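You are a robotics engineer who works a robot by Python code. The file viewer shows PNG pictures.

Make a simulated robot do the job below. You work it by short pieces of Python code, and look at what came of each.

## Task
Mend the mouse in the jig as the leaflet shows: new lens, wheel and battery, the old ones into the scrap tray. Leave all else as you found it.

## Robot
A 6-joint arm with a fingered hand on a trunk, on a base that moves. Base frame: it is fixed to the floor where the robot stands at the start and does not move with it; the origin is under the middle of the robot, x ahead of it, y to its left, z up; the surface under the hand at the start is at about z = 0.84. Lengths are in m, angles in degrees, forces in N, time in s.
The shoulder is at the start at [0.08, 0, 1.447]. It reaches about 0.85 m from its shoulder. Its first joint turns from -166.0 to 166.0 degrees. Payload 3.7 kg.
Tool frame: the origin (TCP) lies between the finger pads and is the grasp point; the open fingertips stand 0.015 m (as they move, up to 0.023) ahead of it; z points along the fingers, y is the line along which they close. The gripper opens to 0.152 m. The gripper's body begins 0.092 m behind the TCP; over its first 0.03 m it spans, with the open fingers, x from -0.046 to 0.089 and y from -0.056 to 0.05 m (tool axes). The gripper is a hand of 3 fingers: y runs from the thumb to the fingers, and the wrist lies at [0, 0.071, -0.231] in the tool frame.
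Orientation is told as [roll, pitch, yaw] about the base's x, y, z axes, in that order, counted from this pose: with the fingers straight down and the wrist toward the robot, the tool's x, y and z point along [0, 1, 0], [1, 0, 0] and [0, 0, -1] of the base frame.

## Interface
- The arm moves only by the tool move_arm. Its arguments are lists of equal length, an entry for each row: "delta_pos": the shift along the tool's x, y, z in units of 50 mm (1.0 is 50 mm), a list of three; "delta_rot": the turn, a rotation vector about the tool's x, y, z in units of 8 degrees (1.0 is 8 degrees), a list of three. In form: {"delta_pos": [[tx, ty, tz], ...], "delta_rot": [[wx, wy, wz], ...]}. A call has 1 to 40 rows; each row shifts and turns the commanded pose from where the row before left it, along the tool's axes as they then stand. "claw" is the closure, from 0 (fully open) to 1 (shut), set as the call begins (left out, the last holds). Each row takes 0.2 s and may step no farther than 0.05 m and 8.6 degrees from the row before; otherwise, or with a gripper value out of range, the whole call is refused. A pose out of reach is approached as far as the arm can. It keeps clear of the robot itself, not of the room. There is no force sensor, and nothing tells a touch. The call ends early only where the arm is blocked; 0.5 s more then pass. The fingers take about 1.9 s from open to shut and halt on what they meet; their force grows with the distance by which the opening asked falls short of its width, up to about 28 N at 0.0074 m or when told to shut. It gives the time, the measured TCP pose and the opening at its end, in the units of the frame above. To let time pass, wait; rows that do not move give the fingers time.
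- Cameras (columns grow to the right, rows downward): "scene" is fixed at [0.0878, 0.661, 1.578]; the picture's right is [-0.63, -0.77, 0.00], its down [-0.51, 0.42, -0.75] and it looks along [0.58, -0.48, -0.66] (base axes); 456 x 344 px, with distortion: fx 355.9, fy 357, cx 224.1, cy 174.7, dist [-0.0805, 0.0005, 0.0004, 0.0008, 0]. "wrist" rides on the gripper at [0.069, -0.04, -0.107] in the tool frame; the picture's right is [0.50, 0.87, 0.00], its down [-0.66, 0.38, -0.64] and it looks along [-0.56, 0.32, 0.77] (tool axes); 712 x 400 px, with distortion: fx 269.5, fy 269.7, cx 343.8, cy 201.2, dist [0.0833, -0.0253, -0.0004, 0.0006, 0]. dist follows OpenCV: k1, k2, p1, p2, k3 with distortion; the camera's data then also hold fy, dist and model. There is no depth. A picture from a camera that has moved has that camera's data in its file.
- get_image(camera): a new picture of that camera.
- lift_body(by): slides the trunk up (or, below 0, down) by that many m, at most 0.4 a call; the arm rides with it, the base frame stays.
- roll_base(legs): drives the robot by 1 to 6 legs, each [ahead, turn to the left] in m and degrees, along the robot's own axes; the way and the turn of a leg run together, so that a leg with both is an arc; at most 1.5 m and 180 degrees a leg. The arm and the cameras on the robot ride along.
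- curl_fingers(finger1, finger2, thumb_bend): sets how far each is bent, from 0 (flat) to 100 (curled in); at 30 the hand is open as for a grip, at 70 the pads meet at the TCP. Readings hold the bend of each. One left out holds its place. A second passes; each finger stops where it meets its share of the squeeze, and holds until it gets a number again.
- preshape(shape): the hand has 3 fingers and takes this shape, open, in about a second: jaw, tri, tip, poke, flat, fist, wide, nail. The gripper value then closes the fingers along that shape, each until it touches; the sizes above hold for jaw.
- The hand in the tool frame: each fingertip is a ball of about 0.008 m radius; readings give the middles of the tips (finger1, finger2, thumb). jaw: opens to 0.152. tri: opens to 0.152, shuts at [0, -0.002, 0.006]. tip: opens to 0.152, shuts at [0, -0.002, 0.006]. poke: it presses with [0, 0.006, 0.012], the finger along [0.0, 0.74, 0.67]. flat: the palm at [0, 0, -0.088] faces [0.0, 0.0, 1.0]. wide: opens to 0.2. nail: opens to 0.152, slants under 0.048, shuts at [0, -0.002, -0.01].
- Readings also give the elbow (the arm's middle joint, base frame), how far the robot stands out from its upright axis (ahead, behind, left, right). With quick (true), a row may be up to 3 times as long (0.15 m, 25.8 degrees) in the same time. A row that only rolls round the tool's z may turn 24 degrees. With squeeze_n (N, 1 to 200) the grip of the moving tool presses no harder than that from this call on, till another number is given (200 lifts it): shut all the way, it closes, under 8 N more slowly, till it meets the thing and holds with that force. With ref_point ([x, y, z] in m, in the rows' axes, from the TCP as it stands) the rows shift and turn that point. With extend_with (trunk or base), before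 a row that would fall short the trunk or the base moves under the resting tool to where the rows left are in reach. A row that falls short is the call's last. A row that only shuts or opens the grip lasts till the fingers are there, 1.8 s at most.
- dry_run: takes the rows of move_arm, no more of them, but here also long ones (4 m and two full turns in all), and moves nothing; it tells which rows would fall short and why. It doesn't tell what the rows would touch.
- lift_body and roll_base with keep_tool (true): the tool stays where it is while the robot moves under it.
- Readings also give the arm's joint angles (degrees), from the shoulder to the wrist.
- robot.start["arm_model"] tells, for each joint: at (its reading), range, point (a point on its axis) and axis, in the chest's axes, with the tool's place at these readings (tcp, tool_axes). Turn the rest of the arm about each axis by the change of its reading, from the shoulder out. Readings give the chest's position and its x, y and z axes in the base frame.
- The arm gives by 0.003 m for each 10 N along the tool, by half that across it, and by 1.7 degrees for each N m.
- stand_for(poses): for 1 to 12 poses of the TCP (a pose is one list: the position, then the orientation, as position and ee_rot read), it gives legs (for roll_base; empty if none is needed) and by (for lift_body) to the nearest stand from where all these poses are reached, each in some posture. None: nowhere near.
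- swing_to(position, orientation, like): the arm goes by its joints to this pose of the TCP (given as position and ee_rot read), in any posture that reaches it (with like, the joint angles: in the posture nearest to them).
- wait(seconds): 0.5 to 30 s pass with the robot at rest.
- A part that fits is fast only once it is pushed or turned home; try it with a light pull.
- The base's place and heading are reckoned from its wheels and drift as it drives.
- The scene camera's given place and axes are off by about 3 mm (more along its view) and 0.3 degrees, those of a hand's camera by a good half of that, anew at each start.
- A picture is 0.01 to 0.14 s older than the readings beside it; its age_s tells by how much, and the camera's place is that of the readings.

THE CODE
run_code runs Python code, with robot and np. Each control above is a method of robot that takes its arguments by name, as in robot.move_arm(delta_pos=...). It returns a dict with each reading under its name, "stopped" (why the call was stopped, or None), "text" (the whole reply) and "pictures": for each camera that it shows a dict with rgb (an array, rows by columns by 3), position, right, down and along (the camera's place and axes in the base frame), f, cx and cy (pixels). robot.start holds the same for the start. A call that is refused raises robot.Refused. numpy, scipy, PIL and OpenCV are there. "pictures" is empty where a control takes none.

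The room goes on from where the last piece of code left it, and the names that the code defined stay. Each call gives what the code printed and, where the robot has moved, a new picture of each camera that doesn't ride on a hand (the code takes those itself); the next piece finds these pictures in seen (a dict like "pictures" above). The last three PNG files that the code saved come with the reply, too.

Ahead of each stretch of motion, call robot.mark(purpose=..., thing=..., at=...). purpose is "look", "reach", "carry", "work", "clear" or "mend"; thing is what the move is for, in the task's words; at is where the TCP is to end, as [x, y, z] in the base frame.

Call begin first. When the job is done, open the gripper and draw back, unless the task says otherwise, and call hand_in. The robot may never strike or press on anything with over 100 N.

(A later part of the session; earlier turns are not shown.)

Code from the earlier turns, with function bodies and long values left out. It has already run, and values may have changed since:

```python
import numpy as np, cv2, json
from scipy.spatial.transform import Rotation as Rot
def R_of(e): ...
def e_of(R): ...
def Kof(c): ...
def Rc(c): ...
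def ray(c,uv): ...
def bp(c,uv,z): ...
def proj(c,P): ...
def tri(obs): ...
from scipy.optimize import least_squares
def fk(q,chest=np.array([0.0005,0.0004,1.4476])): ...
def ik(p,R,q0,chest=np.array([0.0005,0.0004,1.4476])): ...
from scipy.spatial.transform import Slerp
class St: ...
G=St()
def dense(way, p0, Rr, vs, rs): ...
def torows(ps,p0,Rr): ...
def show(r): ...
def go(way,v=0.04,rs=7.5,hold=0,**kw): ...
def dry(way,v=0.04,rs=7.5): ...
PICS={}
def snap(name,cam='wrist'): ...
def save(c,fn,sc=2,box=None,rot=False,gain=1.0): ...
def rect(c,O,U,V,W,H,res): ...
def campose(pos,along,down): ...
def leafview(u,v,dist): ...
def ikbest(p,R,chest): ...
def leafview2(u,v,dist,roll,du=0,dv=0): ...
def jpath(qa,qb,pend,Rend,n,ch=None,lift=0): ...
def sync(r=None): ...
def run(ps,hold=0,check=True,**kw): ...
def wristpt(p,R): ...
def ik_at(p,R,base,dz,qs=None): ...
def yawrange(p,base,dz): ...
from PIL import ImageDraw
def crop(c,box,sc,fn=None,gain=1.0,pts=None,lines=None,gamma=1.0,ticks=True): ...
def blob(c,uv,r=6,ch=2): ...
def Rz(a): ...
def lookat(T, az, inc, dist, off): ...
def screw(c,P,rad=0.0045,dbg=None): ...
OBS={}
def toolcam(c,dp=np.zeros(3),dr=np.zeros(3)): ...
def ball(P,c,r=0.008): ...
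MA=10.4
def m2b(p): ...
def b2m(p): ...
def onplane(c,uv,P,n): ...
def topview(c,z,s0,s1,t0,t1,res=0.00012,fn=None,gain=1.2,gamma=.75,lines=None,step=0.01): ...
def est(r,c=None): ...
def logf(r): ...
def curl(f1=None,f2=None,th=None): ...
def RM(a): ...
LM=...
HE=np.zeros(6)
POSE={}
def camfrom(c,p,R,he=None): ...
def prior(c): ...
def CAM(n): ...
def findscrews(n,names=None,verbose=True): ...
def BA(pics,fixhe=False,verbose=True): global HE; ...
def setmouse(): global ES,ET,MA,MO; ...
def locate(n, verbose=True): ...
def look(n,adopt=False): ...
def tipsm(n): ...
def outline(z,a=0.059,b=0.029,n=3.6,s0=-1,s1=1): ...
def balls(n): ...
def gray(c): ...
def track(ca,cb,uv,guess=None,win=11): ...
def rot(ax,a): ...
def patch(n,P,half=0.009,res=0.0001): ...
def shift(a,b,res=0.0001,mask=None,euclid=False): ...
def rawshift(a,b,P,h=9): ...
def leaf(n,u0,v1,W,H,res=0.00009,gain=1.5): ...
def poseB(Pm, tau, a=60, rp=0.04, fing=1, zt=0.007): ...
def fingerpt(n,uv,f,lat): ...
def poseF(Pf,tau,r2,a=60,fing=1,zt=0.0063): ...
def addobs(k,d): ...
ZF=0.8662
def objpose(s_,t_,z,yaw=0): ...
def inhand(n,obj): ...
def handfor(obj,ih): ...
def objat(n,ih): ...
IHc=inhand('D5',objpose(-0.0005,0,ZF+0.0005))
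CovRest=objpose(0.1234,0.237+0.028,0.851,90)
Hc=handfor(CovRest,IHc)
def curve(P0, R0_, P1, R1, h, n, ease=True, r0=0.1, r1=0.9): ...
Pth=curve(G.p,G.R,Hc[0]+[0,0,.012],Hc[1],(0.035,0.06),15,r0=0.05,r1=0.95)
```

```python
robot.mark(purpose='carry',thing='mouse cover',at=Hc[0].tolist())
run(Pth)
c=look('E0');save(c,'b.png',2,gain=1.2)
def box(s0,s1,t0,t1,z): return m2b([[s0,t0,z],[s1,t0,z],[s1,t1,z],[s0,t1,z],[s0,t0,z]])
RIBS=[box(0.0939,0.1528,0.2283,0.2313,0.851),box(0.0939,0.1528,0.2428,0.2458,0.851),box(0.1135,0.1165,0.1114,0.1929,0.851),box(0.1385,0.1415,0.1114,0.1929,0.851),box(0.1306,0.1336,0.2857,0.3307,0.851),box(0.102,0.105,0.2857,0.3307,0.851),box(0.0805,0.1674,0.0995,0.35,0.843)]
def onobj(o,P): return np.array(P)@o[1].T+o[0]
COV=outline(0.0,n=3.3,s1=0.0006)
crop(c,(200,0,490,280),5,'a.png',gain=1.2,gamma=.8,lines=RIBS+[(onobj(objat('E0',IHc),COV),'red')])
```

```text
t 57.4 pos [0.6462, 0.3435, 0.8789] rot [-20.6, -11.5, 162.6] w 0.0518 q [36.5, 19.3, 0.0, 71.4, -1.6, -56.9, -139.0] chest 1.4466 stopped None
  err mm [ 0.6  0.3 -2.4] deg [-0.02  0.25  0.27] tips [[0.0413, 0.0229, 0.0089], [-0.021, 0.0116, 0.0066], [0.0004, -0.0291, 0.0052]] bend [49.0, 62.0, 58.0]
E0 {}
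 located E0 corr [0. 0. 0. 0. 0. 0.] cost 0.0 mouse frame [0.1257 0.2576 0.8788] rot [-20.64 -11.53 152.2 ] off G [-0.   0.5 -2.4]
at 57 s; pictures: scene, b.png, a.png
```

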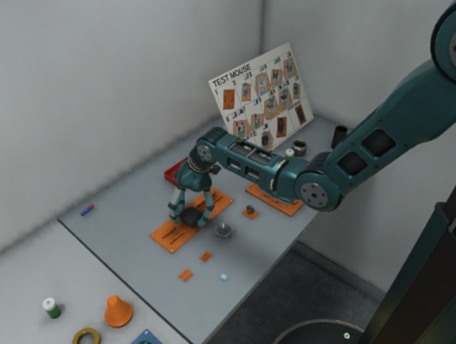

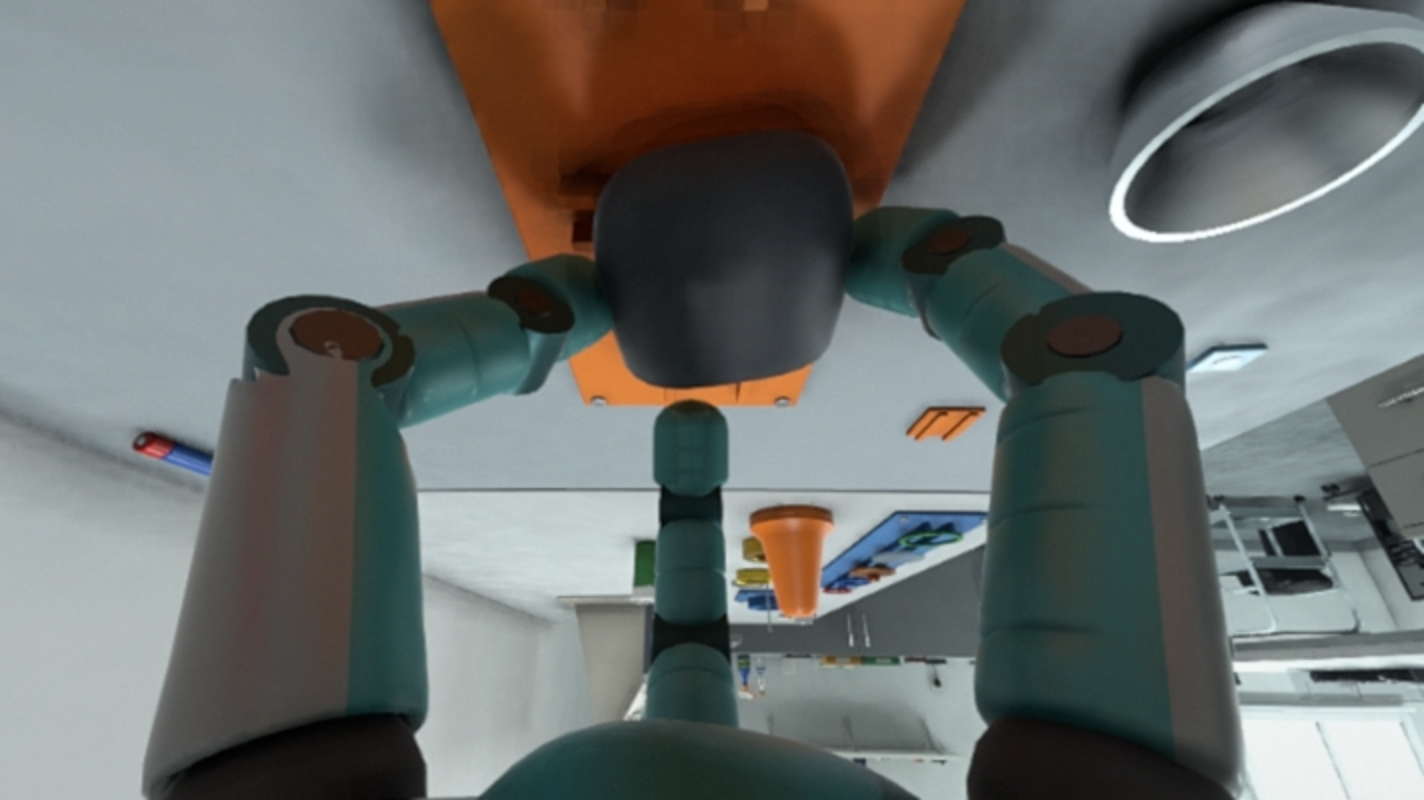

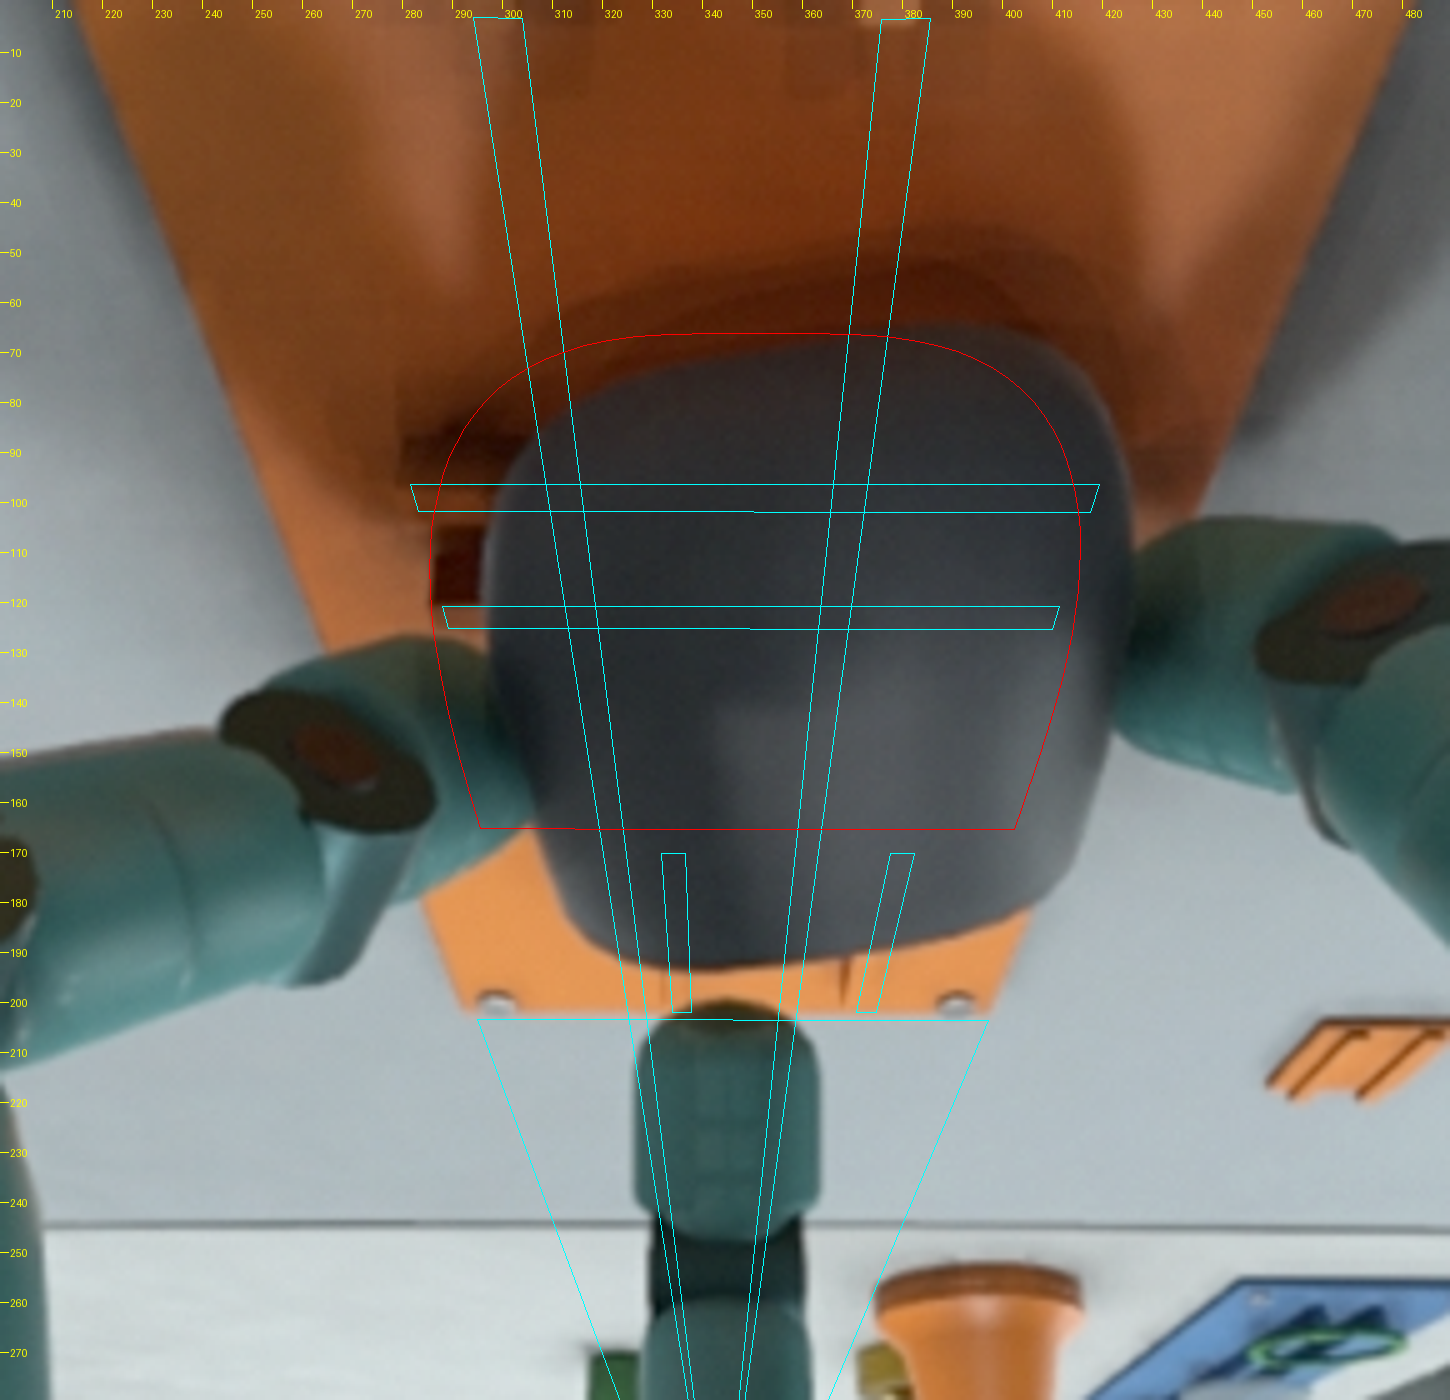

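```python
from scipy.spatial import ConvexHull
addobs('jFR',{'D4':(295.5,194.3)});addobs('jFL',{'D4':(398.4,195.6)});addobs('r1',{'D4':(471.8,198.4)});locate('D4')
addobs('p_r4',{'E0':(299,200.6)});LM['p_r3']=m2b([0.0865,0.3436,0.8455]);addobs('p_r3',{'E0':(390.8,201),'M2':(484.8,308.9),'M3':(373.7,246.7)})
BA(['M2','M3','C0','C1','C3','C8','D0','D7','E0'],verbose=False);print(HE*1e3);setmouse()
for k in LM:
    if k.startswith('p_r'):print(k,b2m(LM[k]))
def covmodel(P):
    a,b,n,H0,H1,H2,p=P;pts=[]
    for s_ in np.r_[0.0006,-a*np.sin(np.linspace(0.05,np.pi/2,26))]:
        hw=b*max(1-abs(s_/a)**n,0)**(1/n);t_=hw*np.sin(np.linspace(-np.pi/2,np.pi/2,41))
        rho=np.clip((abs(s_/a)**n+np.abs(t_/b)**n)**(1/n),0,1);z=(H0+H1*s_/a+H2*(s_/a)**2)*(1-rho**p)**(1/p);pts.append(np.c_[np.full(41,s_),t_,z])
    return np.vstack(pts)
def sdist(c,X,uv):
    h=ConvexHull(proj(c,X));return (np.array(uv,float)@h.equations[:,:2].T+h.equations[:,2]).max(1)
def hull(c,X): u=proj(c,X);h=ConvexHull(u);return X[np.r_[h.vertices,h.vertices[0]]]
SIL={'M3':[(420.5,163),(418,171),(410,178),(398,185),(383,191),(365,195),(345,197.3),(415,145),(410,138),(400,133.3),(390,132.4),(370,134),(350,138.5),(330,144),(310,149.5),(310,160),(313,170),(320,180),(332,192)],
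'D4':[(281,120),(282.5,140),(287,158),(293,174),(305,187),(325,192),(370,192),(388,188),(402,171),(409,152),(413.5,135),(414.6,118),(400,81),(380,73.5),(325,72.8),(305,77),(290,88)],
'C4':[(219,175),(226,188.5),(240,197.5),(260,206),(295,218.5),(312,221.7),(325,209),(340,187),(355,163),(363,142),(363,125),(355,110),(330,94),(305,80),(285,75),(268,80),(250,100),(236,126),(226,152)]}
def resS(x):
    P=x[:7]*[1e-3,1e-3,1,1e-3,1e-3,1e-3,1];X=covmodel(P);r=[]
    for i,(n,uv) in enumerate(SIL.items()):
        d=x[7+2*i:9+2*i];r.append(sdist(CAM(n),m2b(X+[d[0]*1e-3,d[1]*1e-3,ZF]),uv));r.append(d/(0.8 if n=='D4' else 0.3))
    return np.concatenate(r)
s_=least_squares(resS,np.r_[59,29,3.3,15,0,0,2.8,np.zeros(6)],diff_step=1e-3,x_scale=1);print(s_.x,np.abs(s_.fun).mean())
COVP=s_.x[:7]*[1e-3,1e-3,1,1e-3,1e-3,1e-3,1];COVX=covmodel(COVP)
def fitsil(n,X,uv,o0,ctr,sig=(10,10,3,10,10,10)):
    c=CAM(n);ctr=np.array(ctr)
    def un(x): R=o0[1]@Rot.from_rotvec(np.radians(x[3:])).as_matrix();return o0[0]+o0[1]@(ctr+x[:3]*1e-3)-R@ctr,R
    f=lambda x:np.r_[sdist(c,onobj(un(x),X),uv)/0.5,x/np.array(sig)]
    s_=least_squares(f,np.zeros(6)+1e-2,diff_step=1e-3);print('fit',s_.x.round(2),'rms',np.sqrt(np.mean(s_.fun[:-6]**2)).round(2)*.5,'sd',np.sqrt(np.diag(np.linalg.inv(s_.jac.T@s_.jac))).round(2));return un(s_.x)
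uvE=[(296,120),(298,100),(305,87),(318,77.5),(335,72),(360,67.5),(385,64.5),(400,65),(412,71),(421,83),(426,100),(421.5,148),(418,162),(413,174),(405,181),(385,187.5),(360,192),(340,193.5),(325,191.5),(315,185),(308,172)]
oE=fitsil('E0',COVX,uvE,objat('E0',IHc),[-0.025,0,0.003])
print(b2m(oE[0]),Rot.from_matrix(Rz(MA).T@oE[1]).as_euler('xyz',degrees=True),tipsm('E0'))
crop(CAM('E0'),(250,40,460,220),7,'a.png',gain=1.4,gamma=.8,lines=[(hull(CAM('E0'),onobj(oE,COVX)),'red')])
```

```text
D4 {}
 located D4 corr [ 0.2  0.4  1.   0.1 -0.7  0.7] cost 5.2 mouse frame [-0.0081 -0.0017  0.8837] rot [-22.79 -12.09  62.46] off G [ -84.9 -278.7    2.5]
[-0.9984  0.1293  2.5387 -2.2034 -0.3051 -1.1907]
mouse [0.5684 0.0677 0.    ] 10.359576544085277 [[ 0.0737 -0.0417  0.8489]
 [ 0.0736  0.0417  0.8489]
 [-0.0736  0.0417  0.8489]
 [-0.0737 -0.0417  0.8489]]
p_restc [0.0803 0.0998 0.8422]
p_restc2 [0.1672 0.0986 0.8434]
p_r2 [0.1622 0.1061 0.8449]
p_r4 [0.1627 0.3429 0.8441]
p_rib2b [0.0937 0.2454 0.8509]
p_rib2a [0.1525 0.2279 0.8517]
p_rib3bL [0.1303 0.3301 0.8505]
p_rib3bR [0.1338 0.2853 0.8506]
p_rib1aR [0.1153 0.1112 0.8512]
p_rib1aL [0.1133 0.1926 0.8504]
p_r3 [0.0873 0.3419 0.8445]
[58.9724 28.433   3.7359 15.6889 -7.4615 -8.9369  2.9029 -0.0946 -0.1818  1.0317 -0.6513 -0.1726 -0.2295] 0.5874614140800577
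fit [ 1.57  5.3  -0.81 -6.4  -0.77  5.03] rms 0.34 sd [0.26 0.08 0.23 0.39 0.34 0.33]
[0.116  0.2671 0.8601] [-6.1895 -0.5801 95.3369] [[0.0851 0.2389 0.861 ]
 [0.1259 0.2824 0.8824]
 [0.1506 0.2462 0.8682]]
at 57 s; pictures: a.png
```

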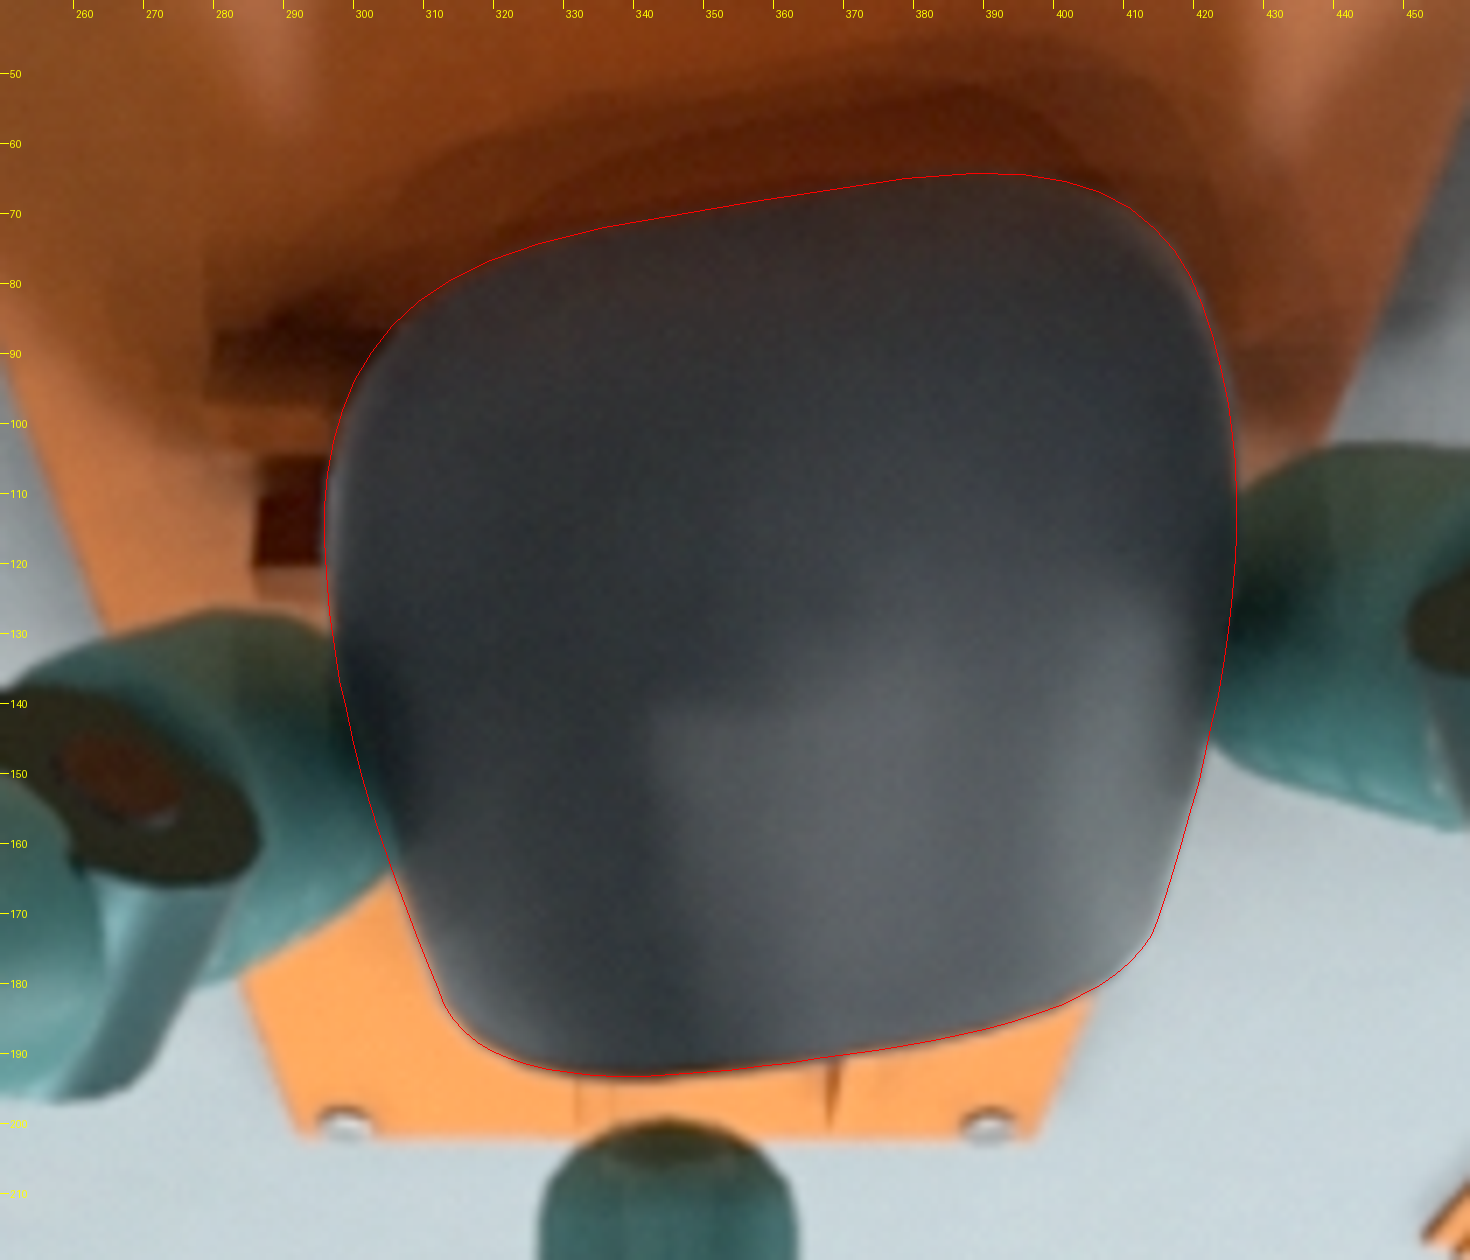

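```python
def autosil(n,X,o,ctr,iters=3,rng=4,sig=(10,10,3,10,10,10),isobj=None,dbg='a.png',bx=(250,40,460,220),sc=7):
    c=CAM(n);img=c['rgb'].astype(np.float32)
    for it in range(iters):
        H=proj(c,hull(c,onobj(o,X)));seg=np.linalg.norm(np.diff(H,axis=0),axis=1);L=np.r_[0,np.cumsum(seg)];ss=np.arange(0,L[-1],5.)
        P=np.c_[np.interp(ss,L,H[:,0]),np.interp(ss,L,H[:,1])];T=np.roll(P,-1,0)-np.roll(P,1,0);N=np.c_[T[:,1],-T[:,0]];N/=np.linalg.norm(N,axis=1)[:,None]
        if ((P-P.mean(0))*N).sum()<0:N=-N
        k=np.arange(-rng-2,rng+2.01,0.25);S=P[:,None]+k[None,:,None]*N[:,None];V=cv2.remap(img,S[...,0].astype(np.float32),S[...,1].astype(np.float32),cv2.INTER_LINEAR);uv=[]
        for i in range(len(P)):
            v=V[i];g=np.linalg.norm(v[6:]-v[:-6],axis=1);j=np.argmax(g[4:-4])+4;ins,out=v[max(j-3,0)],v[min(j+9,len(v)-1)]
            if g[j]<22 or j in(4,len(g)-5): continue
            if isobj and not(isobj(ins) and not isobj(out)): continue
            if out[1]>out[0]*1.35 and out[2]>out[0]*1.3 and not (isobj is isdark and False): continue
            w_=np.clip(g-0.6*g[j],0,None)*(np.abs(np.arange(len(g))-j)<7);uv.append(P[i]+N[i]*((w_*k[3:-3]).sum()/w_.sum()))
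        o0=o;ctr=np.array(ctr)
        def un(x): R=o0[1]@Rot.from_rotvec(np.radians(x[3:])).as_matrix();return o0[0]+o0[1]@(ctr+x[:3]*1e-3)-R@ctr,R
        f=lambda x:np.r_[sdist(c,onobj(un(x),X),uv)/0.4,x/np.array(sig)]
        s_=least_squares(f,np.zeros(6)+1e-2,diff_step=1e-3,loss='soft_l1');o=un(s_.x);rng=max(2,rng//2)
    print('sil n',len(uv),'med',np.median(np.abs(s_.fun[:-6])).round(2)*.4,'sd',np.sqrt(np.diag(np.linalg.inv(s_.jac.T@s_.jac))).round(2),'pose',b2m(o[0]),Rot.from_matrix(Rz(MA).T@o[1]).as_euler('xyz',degrees=True).round(2))
    if dbg:
        im=crop(c,bx,sc,None,gain=1.4,gamma=.8,lines=[(hull(c,onobj(o,X)),'red')]);d=ImageDraw.Draw(im)
        for u in uv: x,y=(u[0]-bx[0]+.5)*sc,(u[1]-bx[1]+.5)*sc;d.ellipse([x-2,y-2,x+2,y+2],fill='yellow')
        im.save(dbg)
    return o
def isdark(v): return v.max()<125 and v.max()-v.min()<0.3*v.max()+6
IHc=inhand('E0',oE);G.p,G.R=POSE['E0'][0].copy(),POSE['E0'][1].copy()
CovRest=objpose(0.1238,0.2367+0.028,0.851,90)
Hc=handfor(CovRest,IHc)
r=go([(Hc[0]+[0,0,0.004],Hc[1])],v=0.006,rs=4);logf(r)
c=look('E1');o=autosil('E1',COVX,objat('E1',IHc),[-0.025,0,0.003],rng=10,iters=4,isobj=isdark,bx=(240,30,470,220));print(tipsm('E1'))
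```

```text
t 58.3 pos [0.6551, 0.3428, 0.8727] rot [-16.7, -16.2, 156.2] w 0.0513 q [36.0, 24.9, 0.0, 62.5, -5.4, -60.0, -132.2] chest 1.4466 stopped None
  err mm [ 0.2  0.5 -0.1] deg [-0.   -0.18 -0.14] tips [[0.0413, 0.0229, 0.0089], [-0.021, 0.0116, 0.0066], [0.0004, -0.0291, 0.0052]] bend [49.0, 62.0, 58.0]
[(49.0, np.float64(0.0472), 0.0089), (62.0, np.float64(0.024), 0.0066), (58.0, np.float64(0.0291), 0.0052)]
E1 {}
 located E1 corr [0. 0. 0. 0. 0. 0.] cost 0.0 mouse frame [0.1339 0.2551 0.8724] rot [-16.73 -16.18 145.82] off G [-0.6  0.4 -0.4]
sil n 35 med 0.11200000000000002 sd [0.41 0.1  0.39 0.36 1.19 0.33] pose [0.1231 0.2664 0.8539] [-0.19  2.07 90.84]
[[0.0902 0.2401 0.8592]
 [0.137  0.2796 0.8754]
 [0.1565 0.2411 0.8594]]
at 58 s; pictures: scene, a.png
```

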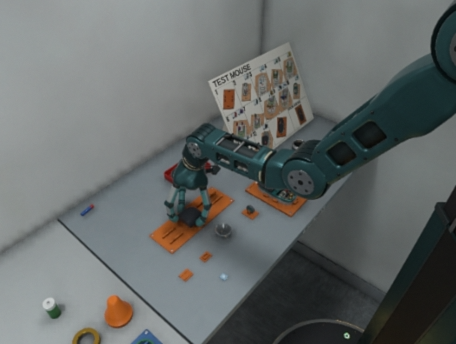

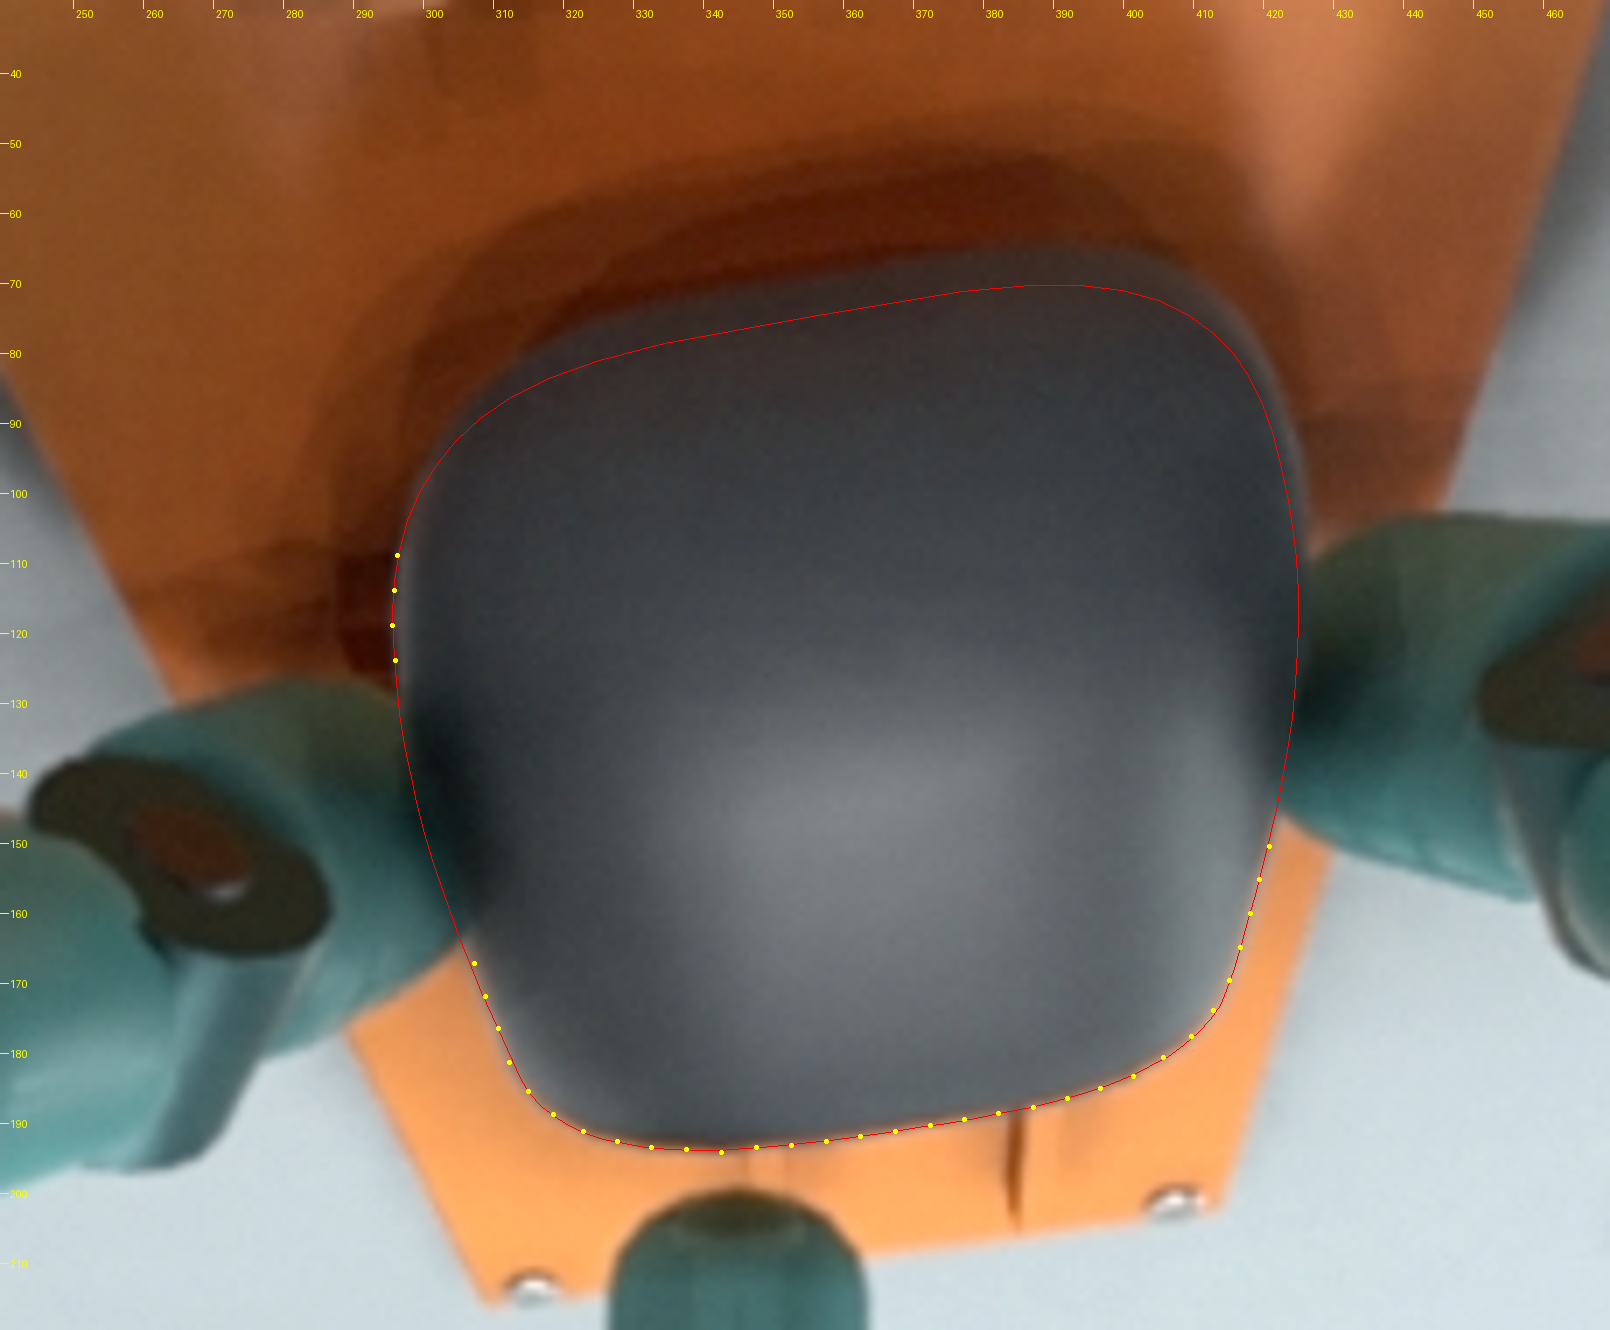

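```python
addobs('p_r4',{'E1':(315.8,213.8)});addobs('p_r3',{'E1':(407.5,201.4)});locate('E1')
o=objat('E1',IHc);print(b2m(o[0]),Rot.from_matrix(Rz(MA).T@o[1]).as_euler('xyz',degrees=True))
G.p,G.R=POSE['E1'][0].copy(),POSE['E1'][1].copy()
r=go([(Hc[0]+[0,0,-0.0005],Hc[1])],v=0.002,rs=4);logf(r)
c=look('E2');crop(c,(230,30,490,230),6,'a.png',gain=1.5,gamma=.7,lines=[(hull(c,onobj(objat('E2',IHc),COVX)),'red')]+RIBS[:2])
```

```text
E1 {}
 located E1 corr [-0.2  0.3  1.1  0.7  0.3  0.1] cost 3.6 mouse frame [0.1337 0.2555 0.8735] rot [-16.76 -16.21 145.84] off G [-0.8  0.7  0.6]
[0.1232 0.2656 0.8556] [-0.1954 -0.0205 89.8423]
t 59.3 pos [0.6551, 0.3424, 0.8678] rot [-16.2, -16.4, 156.2] w 0.0513 q [36.0, 25.7, 0.0, 60.1, -5.7, -58.8, -132.1] chest 1.4466 stopped None
  err mm [ 0.2  0.1 -0.5] deg [-0.36  0.2   0.  ] tips [[0.0413, 0.0229, 0.0089], [-0.021, 0.0116, 0.0066], [0.0004, -0.0291, 0.0052]] bend [49.0, 62.0, 58.0]
[(49.0, np.float64(0.0472), 0.0089), (62.0, np.float64(0.024), 0.0066), (58.0, np.float64(0.0291), 0.0052)]
E2 {}
 located E2 corr [0. 0. 0. 0. 0. 0.] cost 0.0 mouse frame [0.1342 0.2547 0.868 ] rot [-16.23 -16.36 145.79] off G [-0.2  0.1 -0.3]
at 59 s; pictures: scene, a.png
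```

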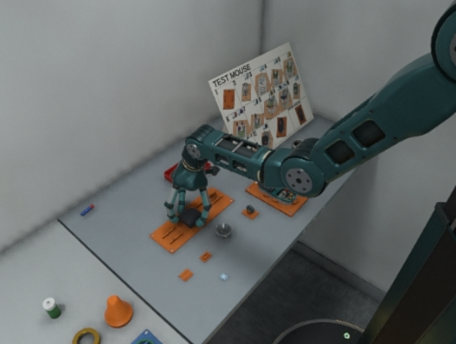

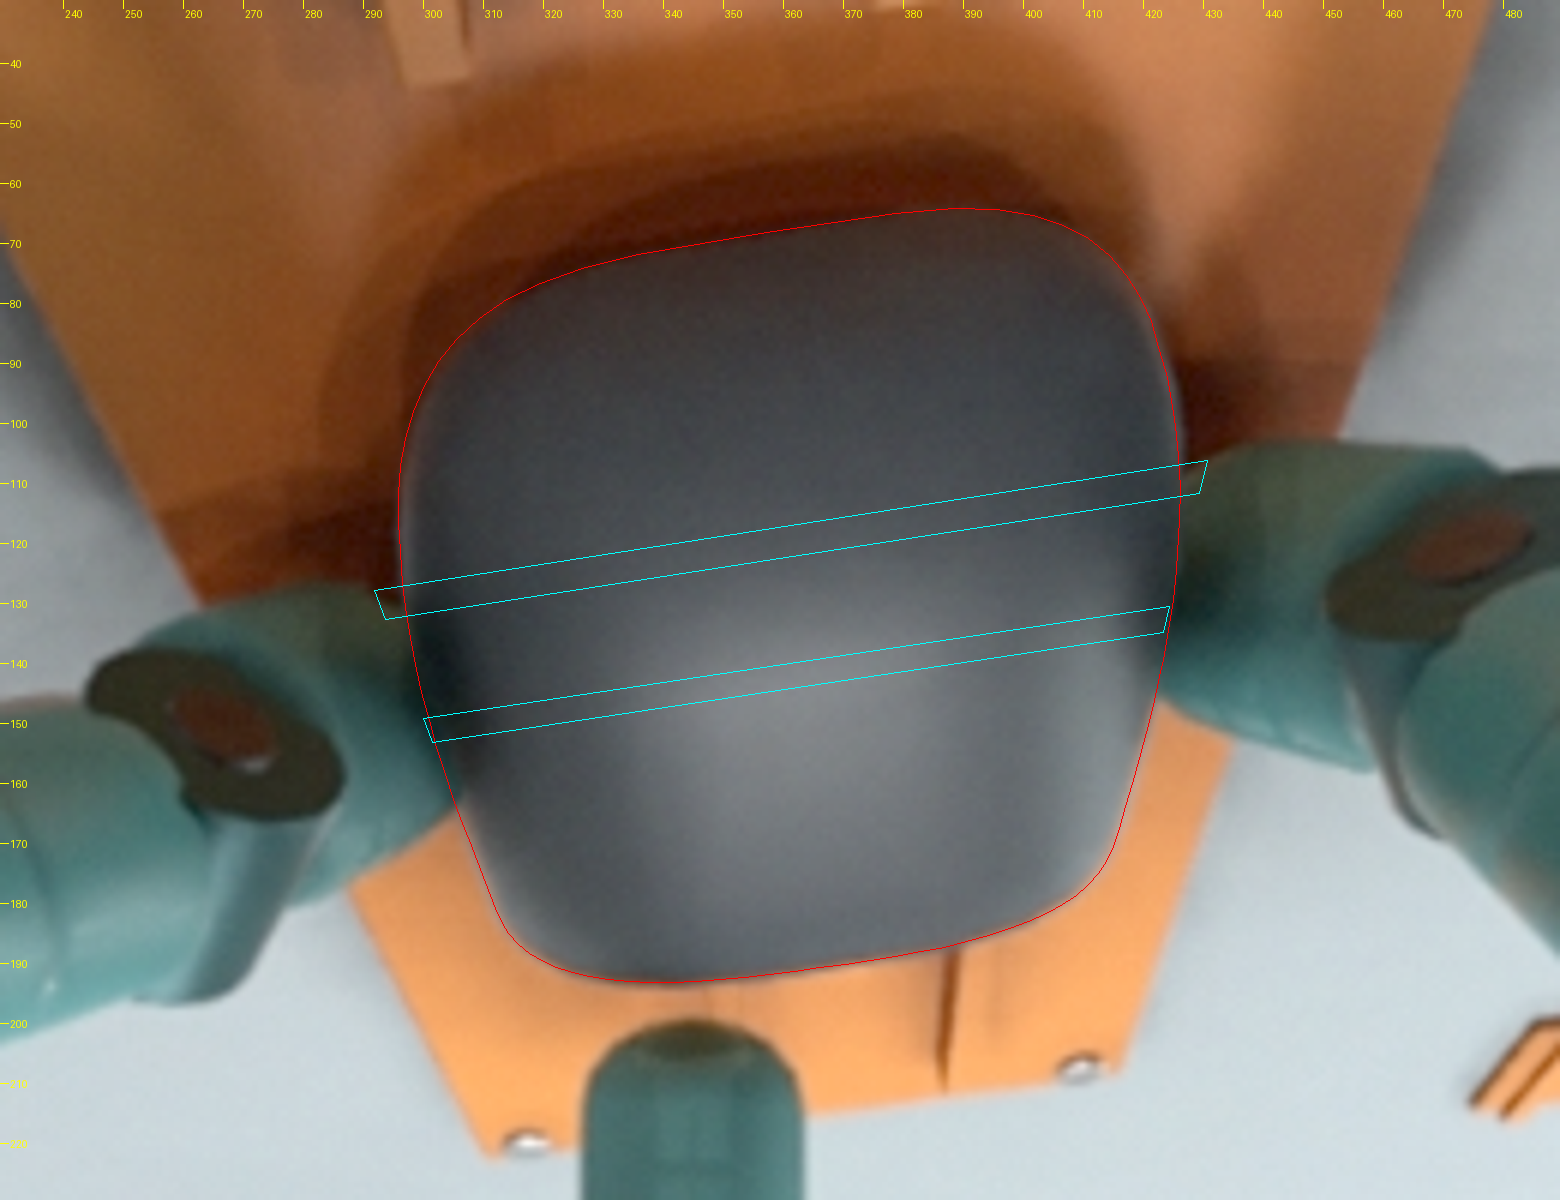

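```python
r=go([(G.p+[0,0,-0.001],G.R)]);logf(r)
c=look('E3')
robot.mark(purpose='clear',thing='mouse cover',at=G.p.tolist())
r=curl(43,None,51)
c=look('E4');crop(c,(230,30,490,230),6,'a.png',gain=1.5,gamma=.7,lines=[(hull(c,onobj(objat('E4',IHc),COVX)),'red')]+RIBS[:2])
```

```text
t 59.7 pos [0.6554, 0.3425, 0.8673] rot [-16.2, -16.4, 156.2] w 0.0513 q [36.0, 25.8, 0.0, 59.9, -5.8, -58.6, -132.1] chest 1.4466 stopped None
  err mm [ 0.5  0.2 -0. ] deg [-0.36  0.2   0.  ] tips [[0.0412, 0.0248, 0.0089], [-0.021, 0.0116, 0.0066], [0.0004, -0.0291, 0.0052]] bend [49.0, 62.0, 58.0]
[(49.0, np.float64(0.0481), 0.0089), (62.0, np.float64(0.024), 0.0066), (58.0, np.float64(0.0291), 0.0052)]
E3 {}
 located E3 corr [0. 0. 0. 0. 0. 0.] cost 0.0 mouse frame [0.1345 0.2548 0.8675] rot [-16.23 -16.35 145.79] off G [0.  0.2 0.2]
t 60.9 pos [0.6581, 0.3416, 0.8692] rot [-16.6, -16.0, 156.1] w 0.074 q [36.3, 25.7, 0.0, 60.3, -5.6, -58.5, -132.3] chest 1.4466 stopped None
  err mm [ 3.2 -0.7  1.9] deg [-0.17 -0.32 -0.21] tips [[0.0507, 0.0283, 0.0085], [-0.021, 0.0116, 0.0066], [-0.0001, -0.0431, 0.007]] bend [43.0, 62.0, 53.0]
[(43.0, np.float64(0.0581), 0.0085), (62.0, np.float64(0.024), 0.0066), (53.0, np.float64(0.0431), 0.007)]
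E4 {}
 located E4 corr [0. 0. 0. 0. 0. 0.] cost 0.0 mouse frame [0.137  0.2526 0.8691] rot [-16.64 -15.99 145.76] off G [ 2.8 -1.5  1.7]
at 61 s; pictures: scene, a.png
```

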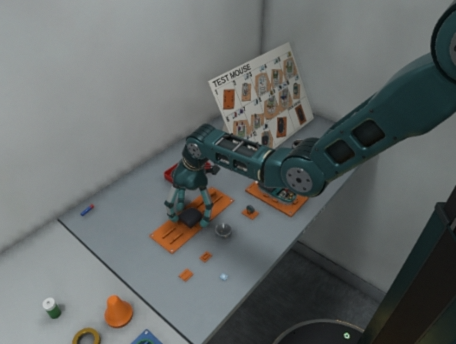

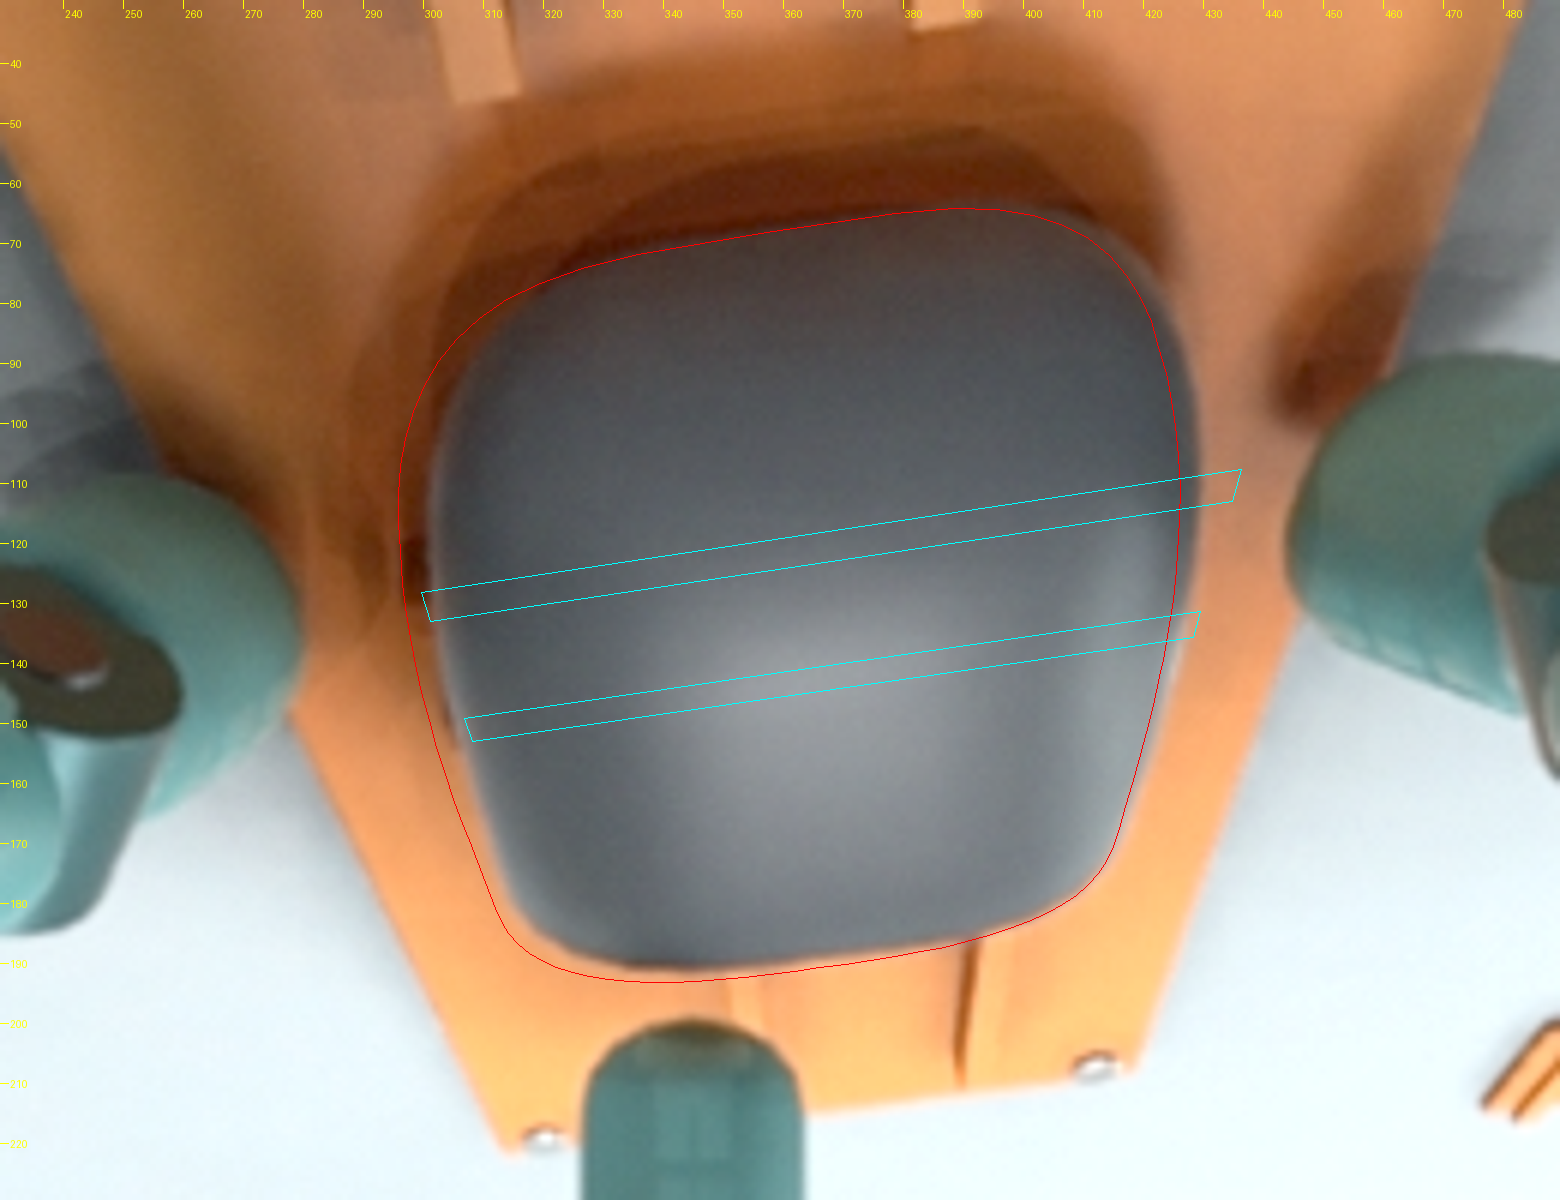

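```python
go([(G.p+[0,0,0.02],G.R)],v=0.01)
c=look('E5')
H=m2b([-0.022,0.012,0.905])
robot.mark(purpose='reach',thing='mouse frame',at=H.tolist())
run(curve(G.p,G.R,H,RM(90),(0.04,0.03),11,r0=0,r1=1),claw=0.12,squeeze_n=10)
c=look('F0');save(c,'b.png',2,gain=1.2)
topview(c,.86,-.065,.065,-.04,.04,.00011,'a.png',gain=1.6,gamma=.7)
crop(CAM('E5'),(230,0,490,200),5,'c.png',gain=1.3,gamma=.7)
```

```text
t 61.9 pos [0.6552, 0.3422, 0.8862] rot [-16.4, -16.7, 156.1] w 0.0716 q [36.2, 25.1, 0.0, 65.0, -5.1, -63.2, -132.8] chest 1.4466 stopped None
  err mm [ 0.3 -0.1 -1.1] deg [-0.06  0.4  -0.15] tips [[0.0511, 0.0298, 0.0074], [-0.021, 0.0116, 0.0066], [0.0002, -0.0406, 0.0071]] bend [43.0, 62.0, 54.0]
E5 {}
 located E5 corr [0. 0. 0. 0. 0. 0.] cost 0.0 mouse frame [0.1347 0.2547 0.8867] rot [-16.45 -16.67 145.79] off G [ 0.2  0.1 -0.7]
t 64.6 pos [0.5434, 0.0754, 0.9059] rot [0.2, 0.0, 100.5] w 0.1334 q [55.7, 6.3, 0.0, 96.5, -38.4, -90.2, -110.3] chest 1.4466 stopped None
  err mm [-1.2 -0.1  0.9] deg [-0.04  0.2   0.14] tips [[0.0646, 0.0389, 0.0068], [-0.0647, 0.0365, 0.0059], [-0.0002, -0.0746, 0.0073]] bend [35.0, 35.0, 35.0]
F0 {'jFR': array([-0.7, -1.4]), 'jFL': array([-0.2, -1. ]), 'jRL': array([ 0.3, -2.8]), 'r1': array([ 0.4, -0.8])}
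 located F0 corr [ 1.   0.9  0.   0.  -0.  -0.7] cost 5.7 mouse frame [-0.0213  0.0124  0.9049] rot [ 0.23  0.01 90.  ] off G [ 0.6  0.5 -0.1]
at 65 s; pictures: scene, b.png, a.png, c.png
```

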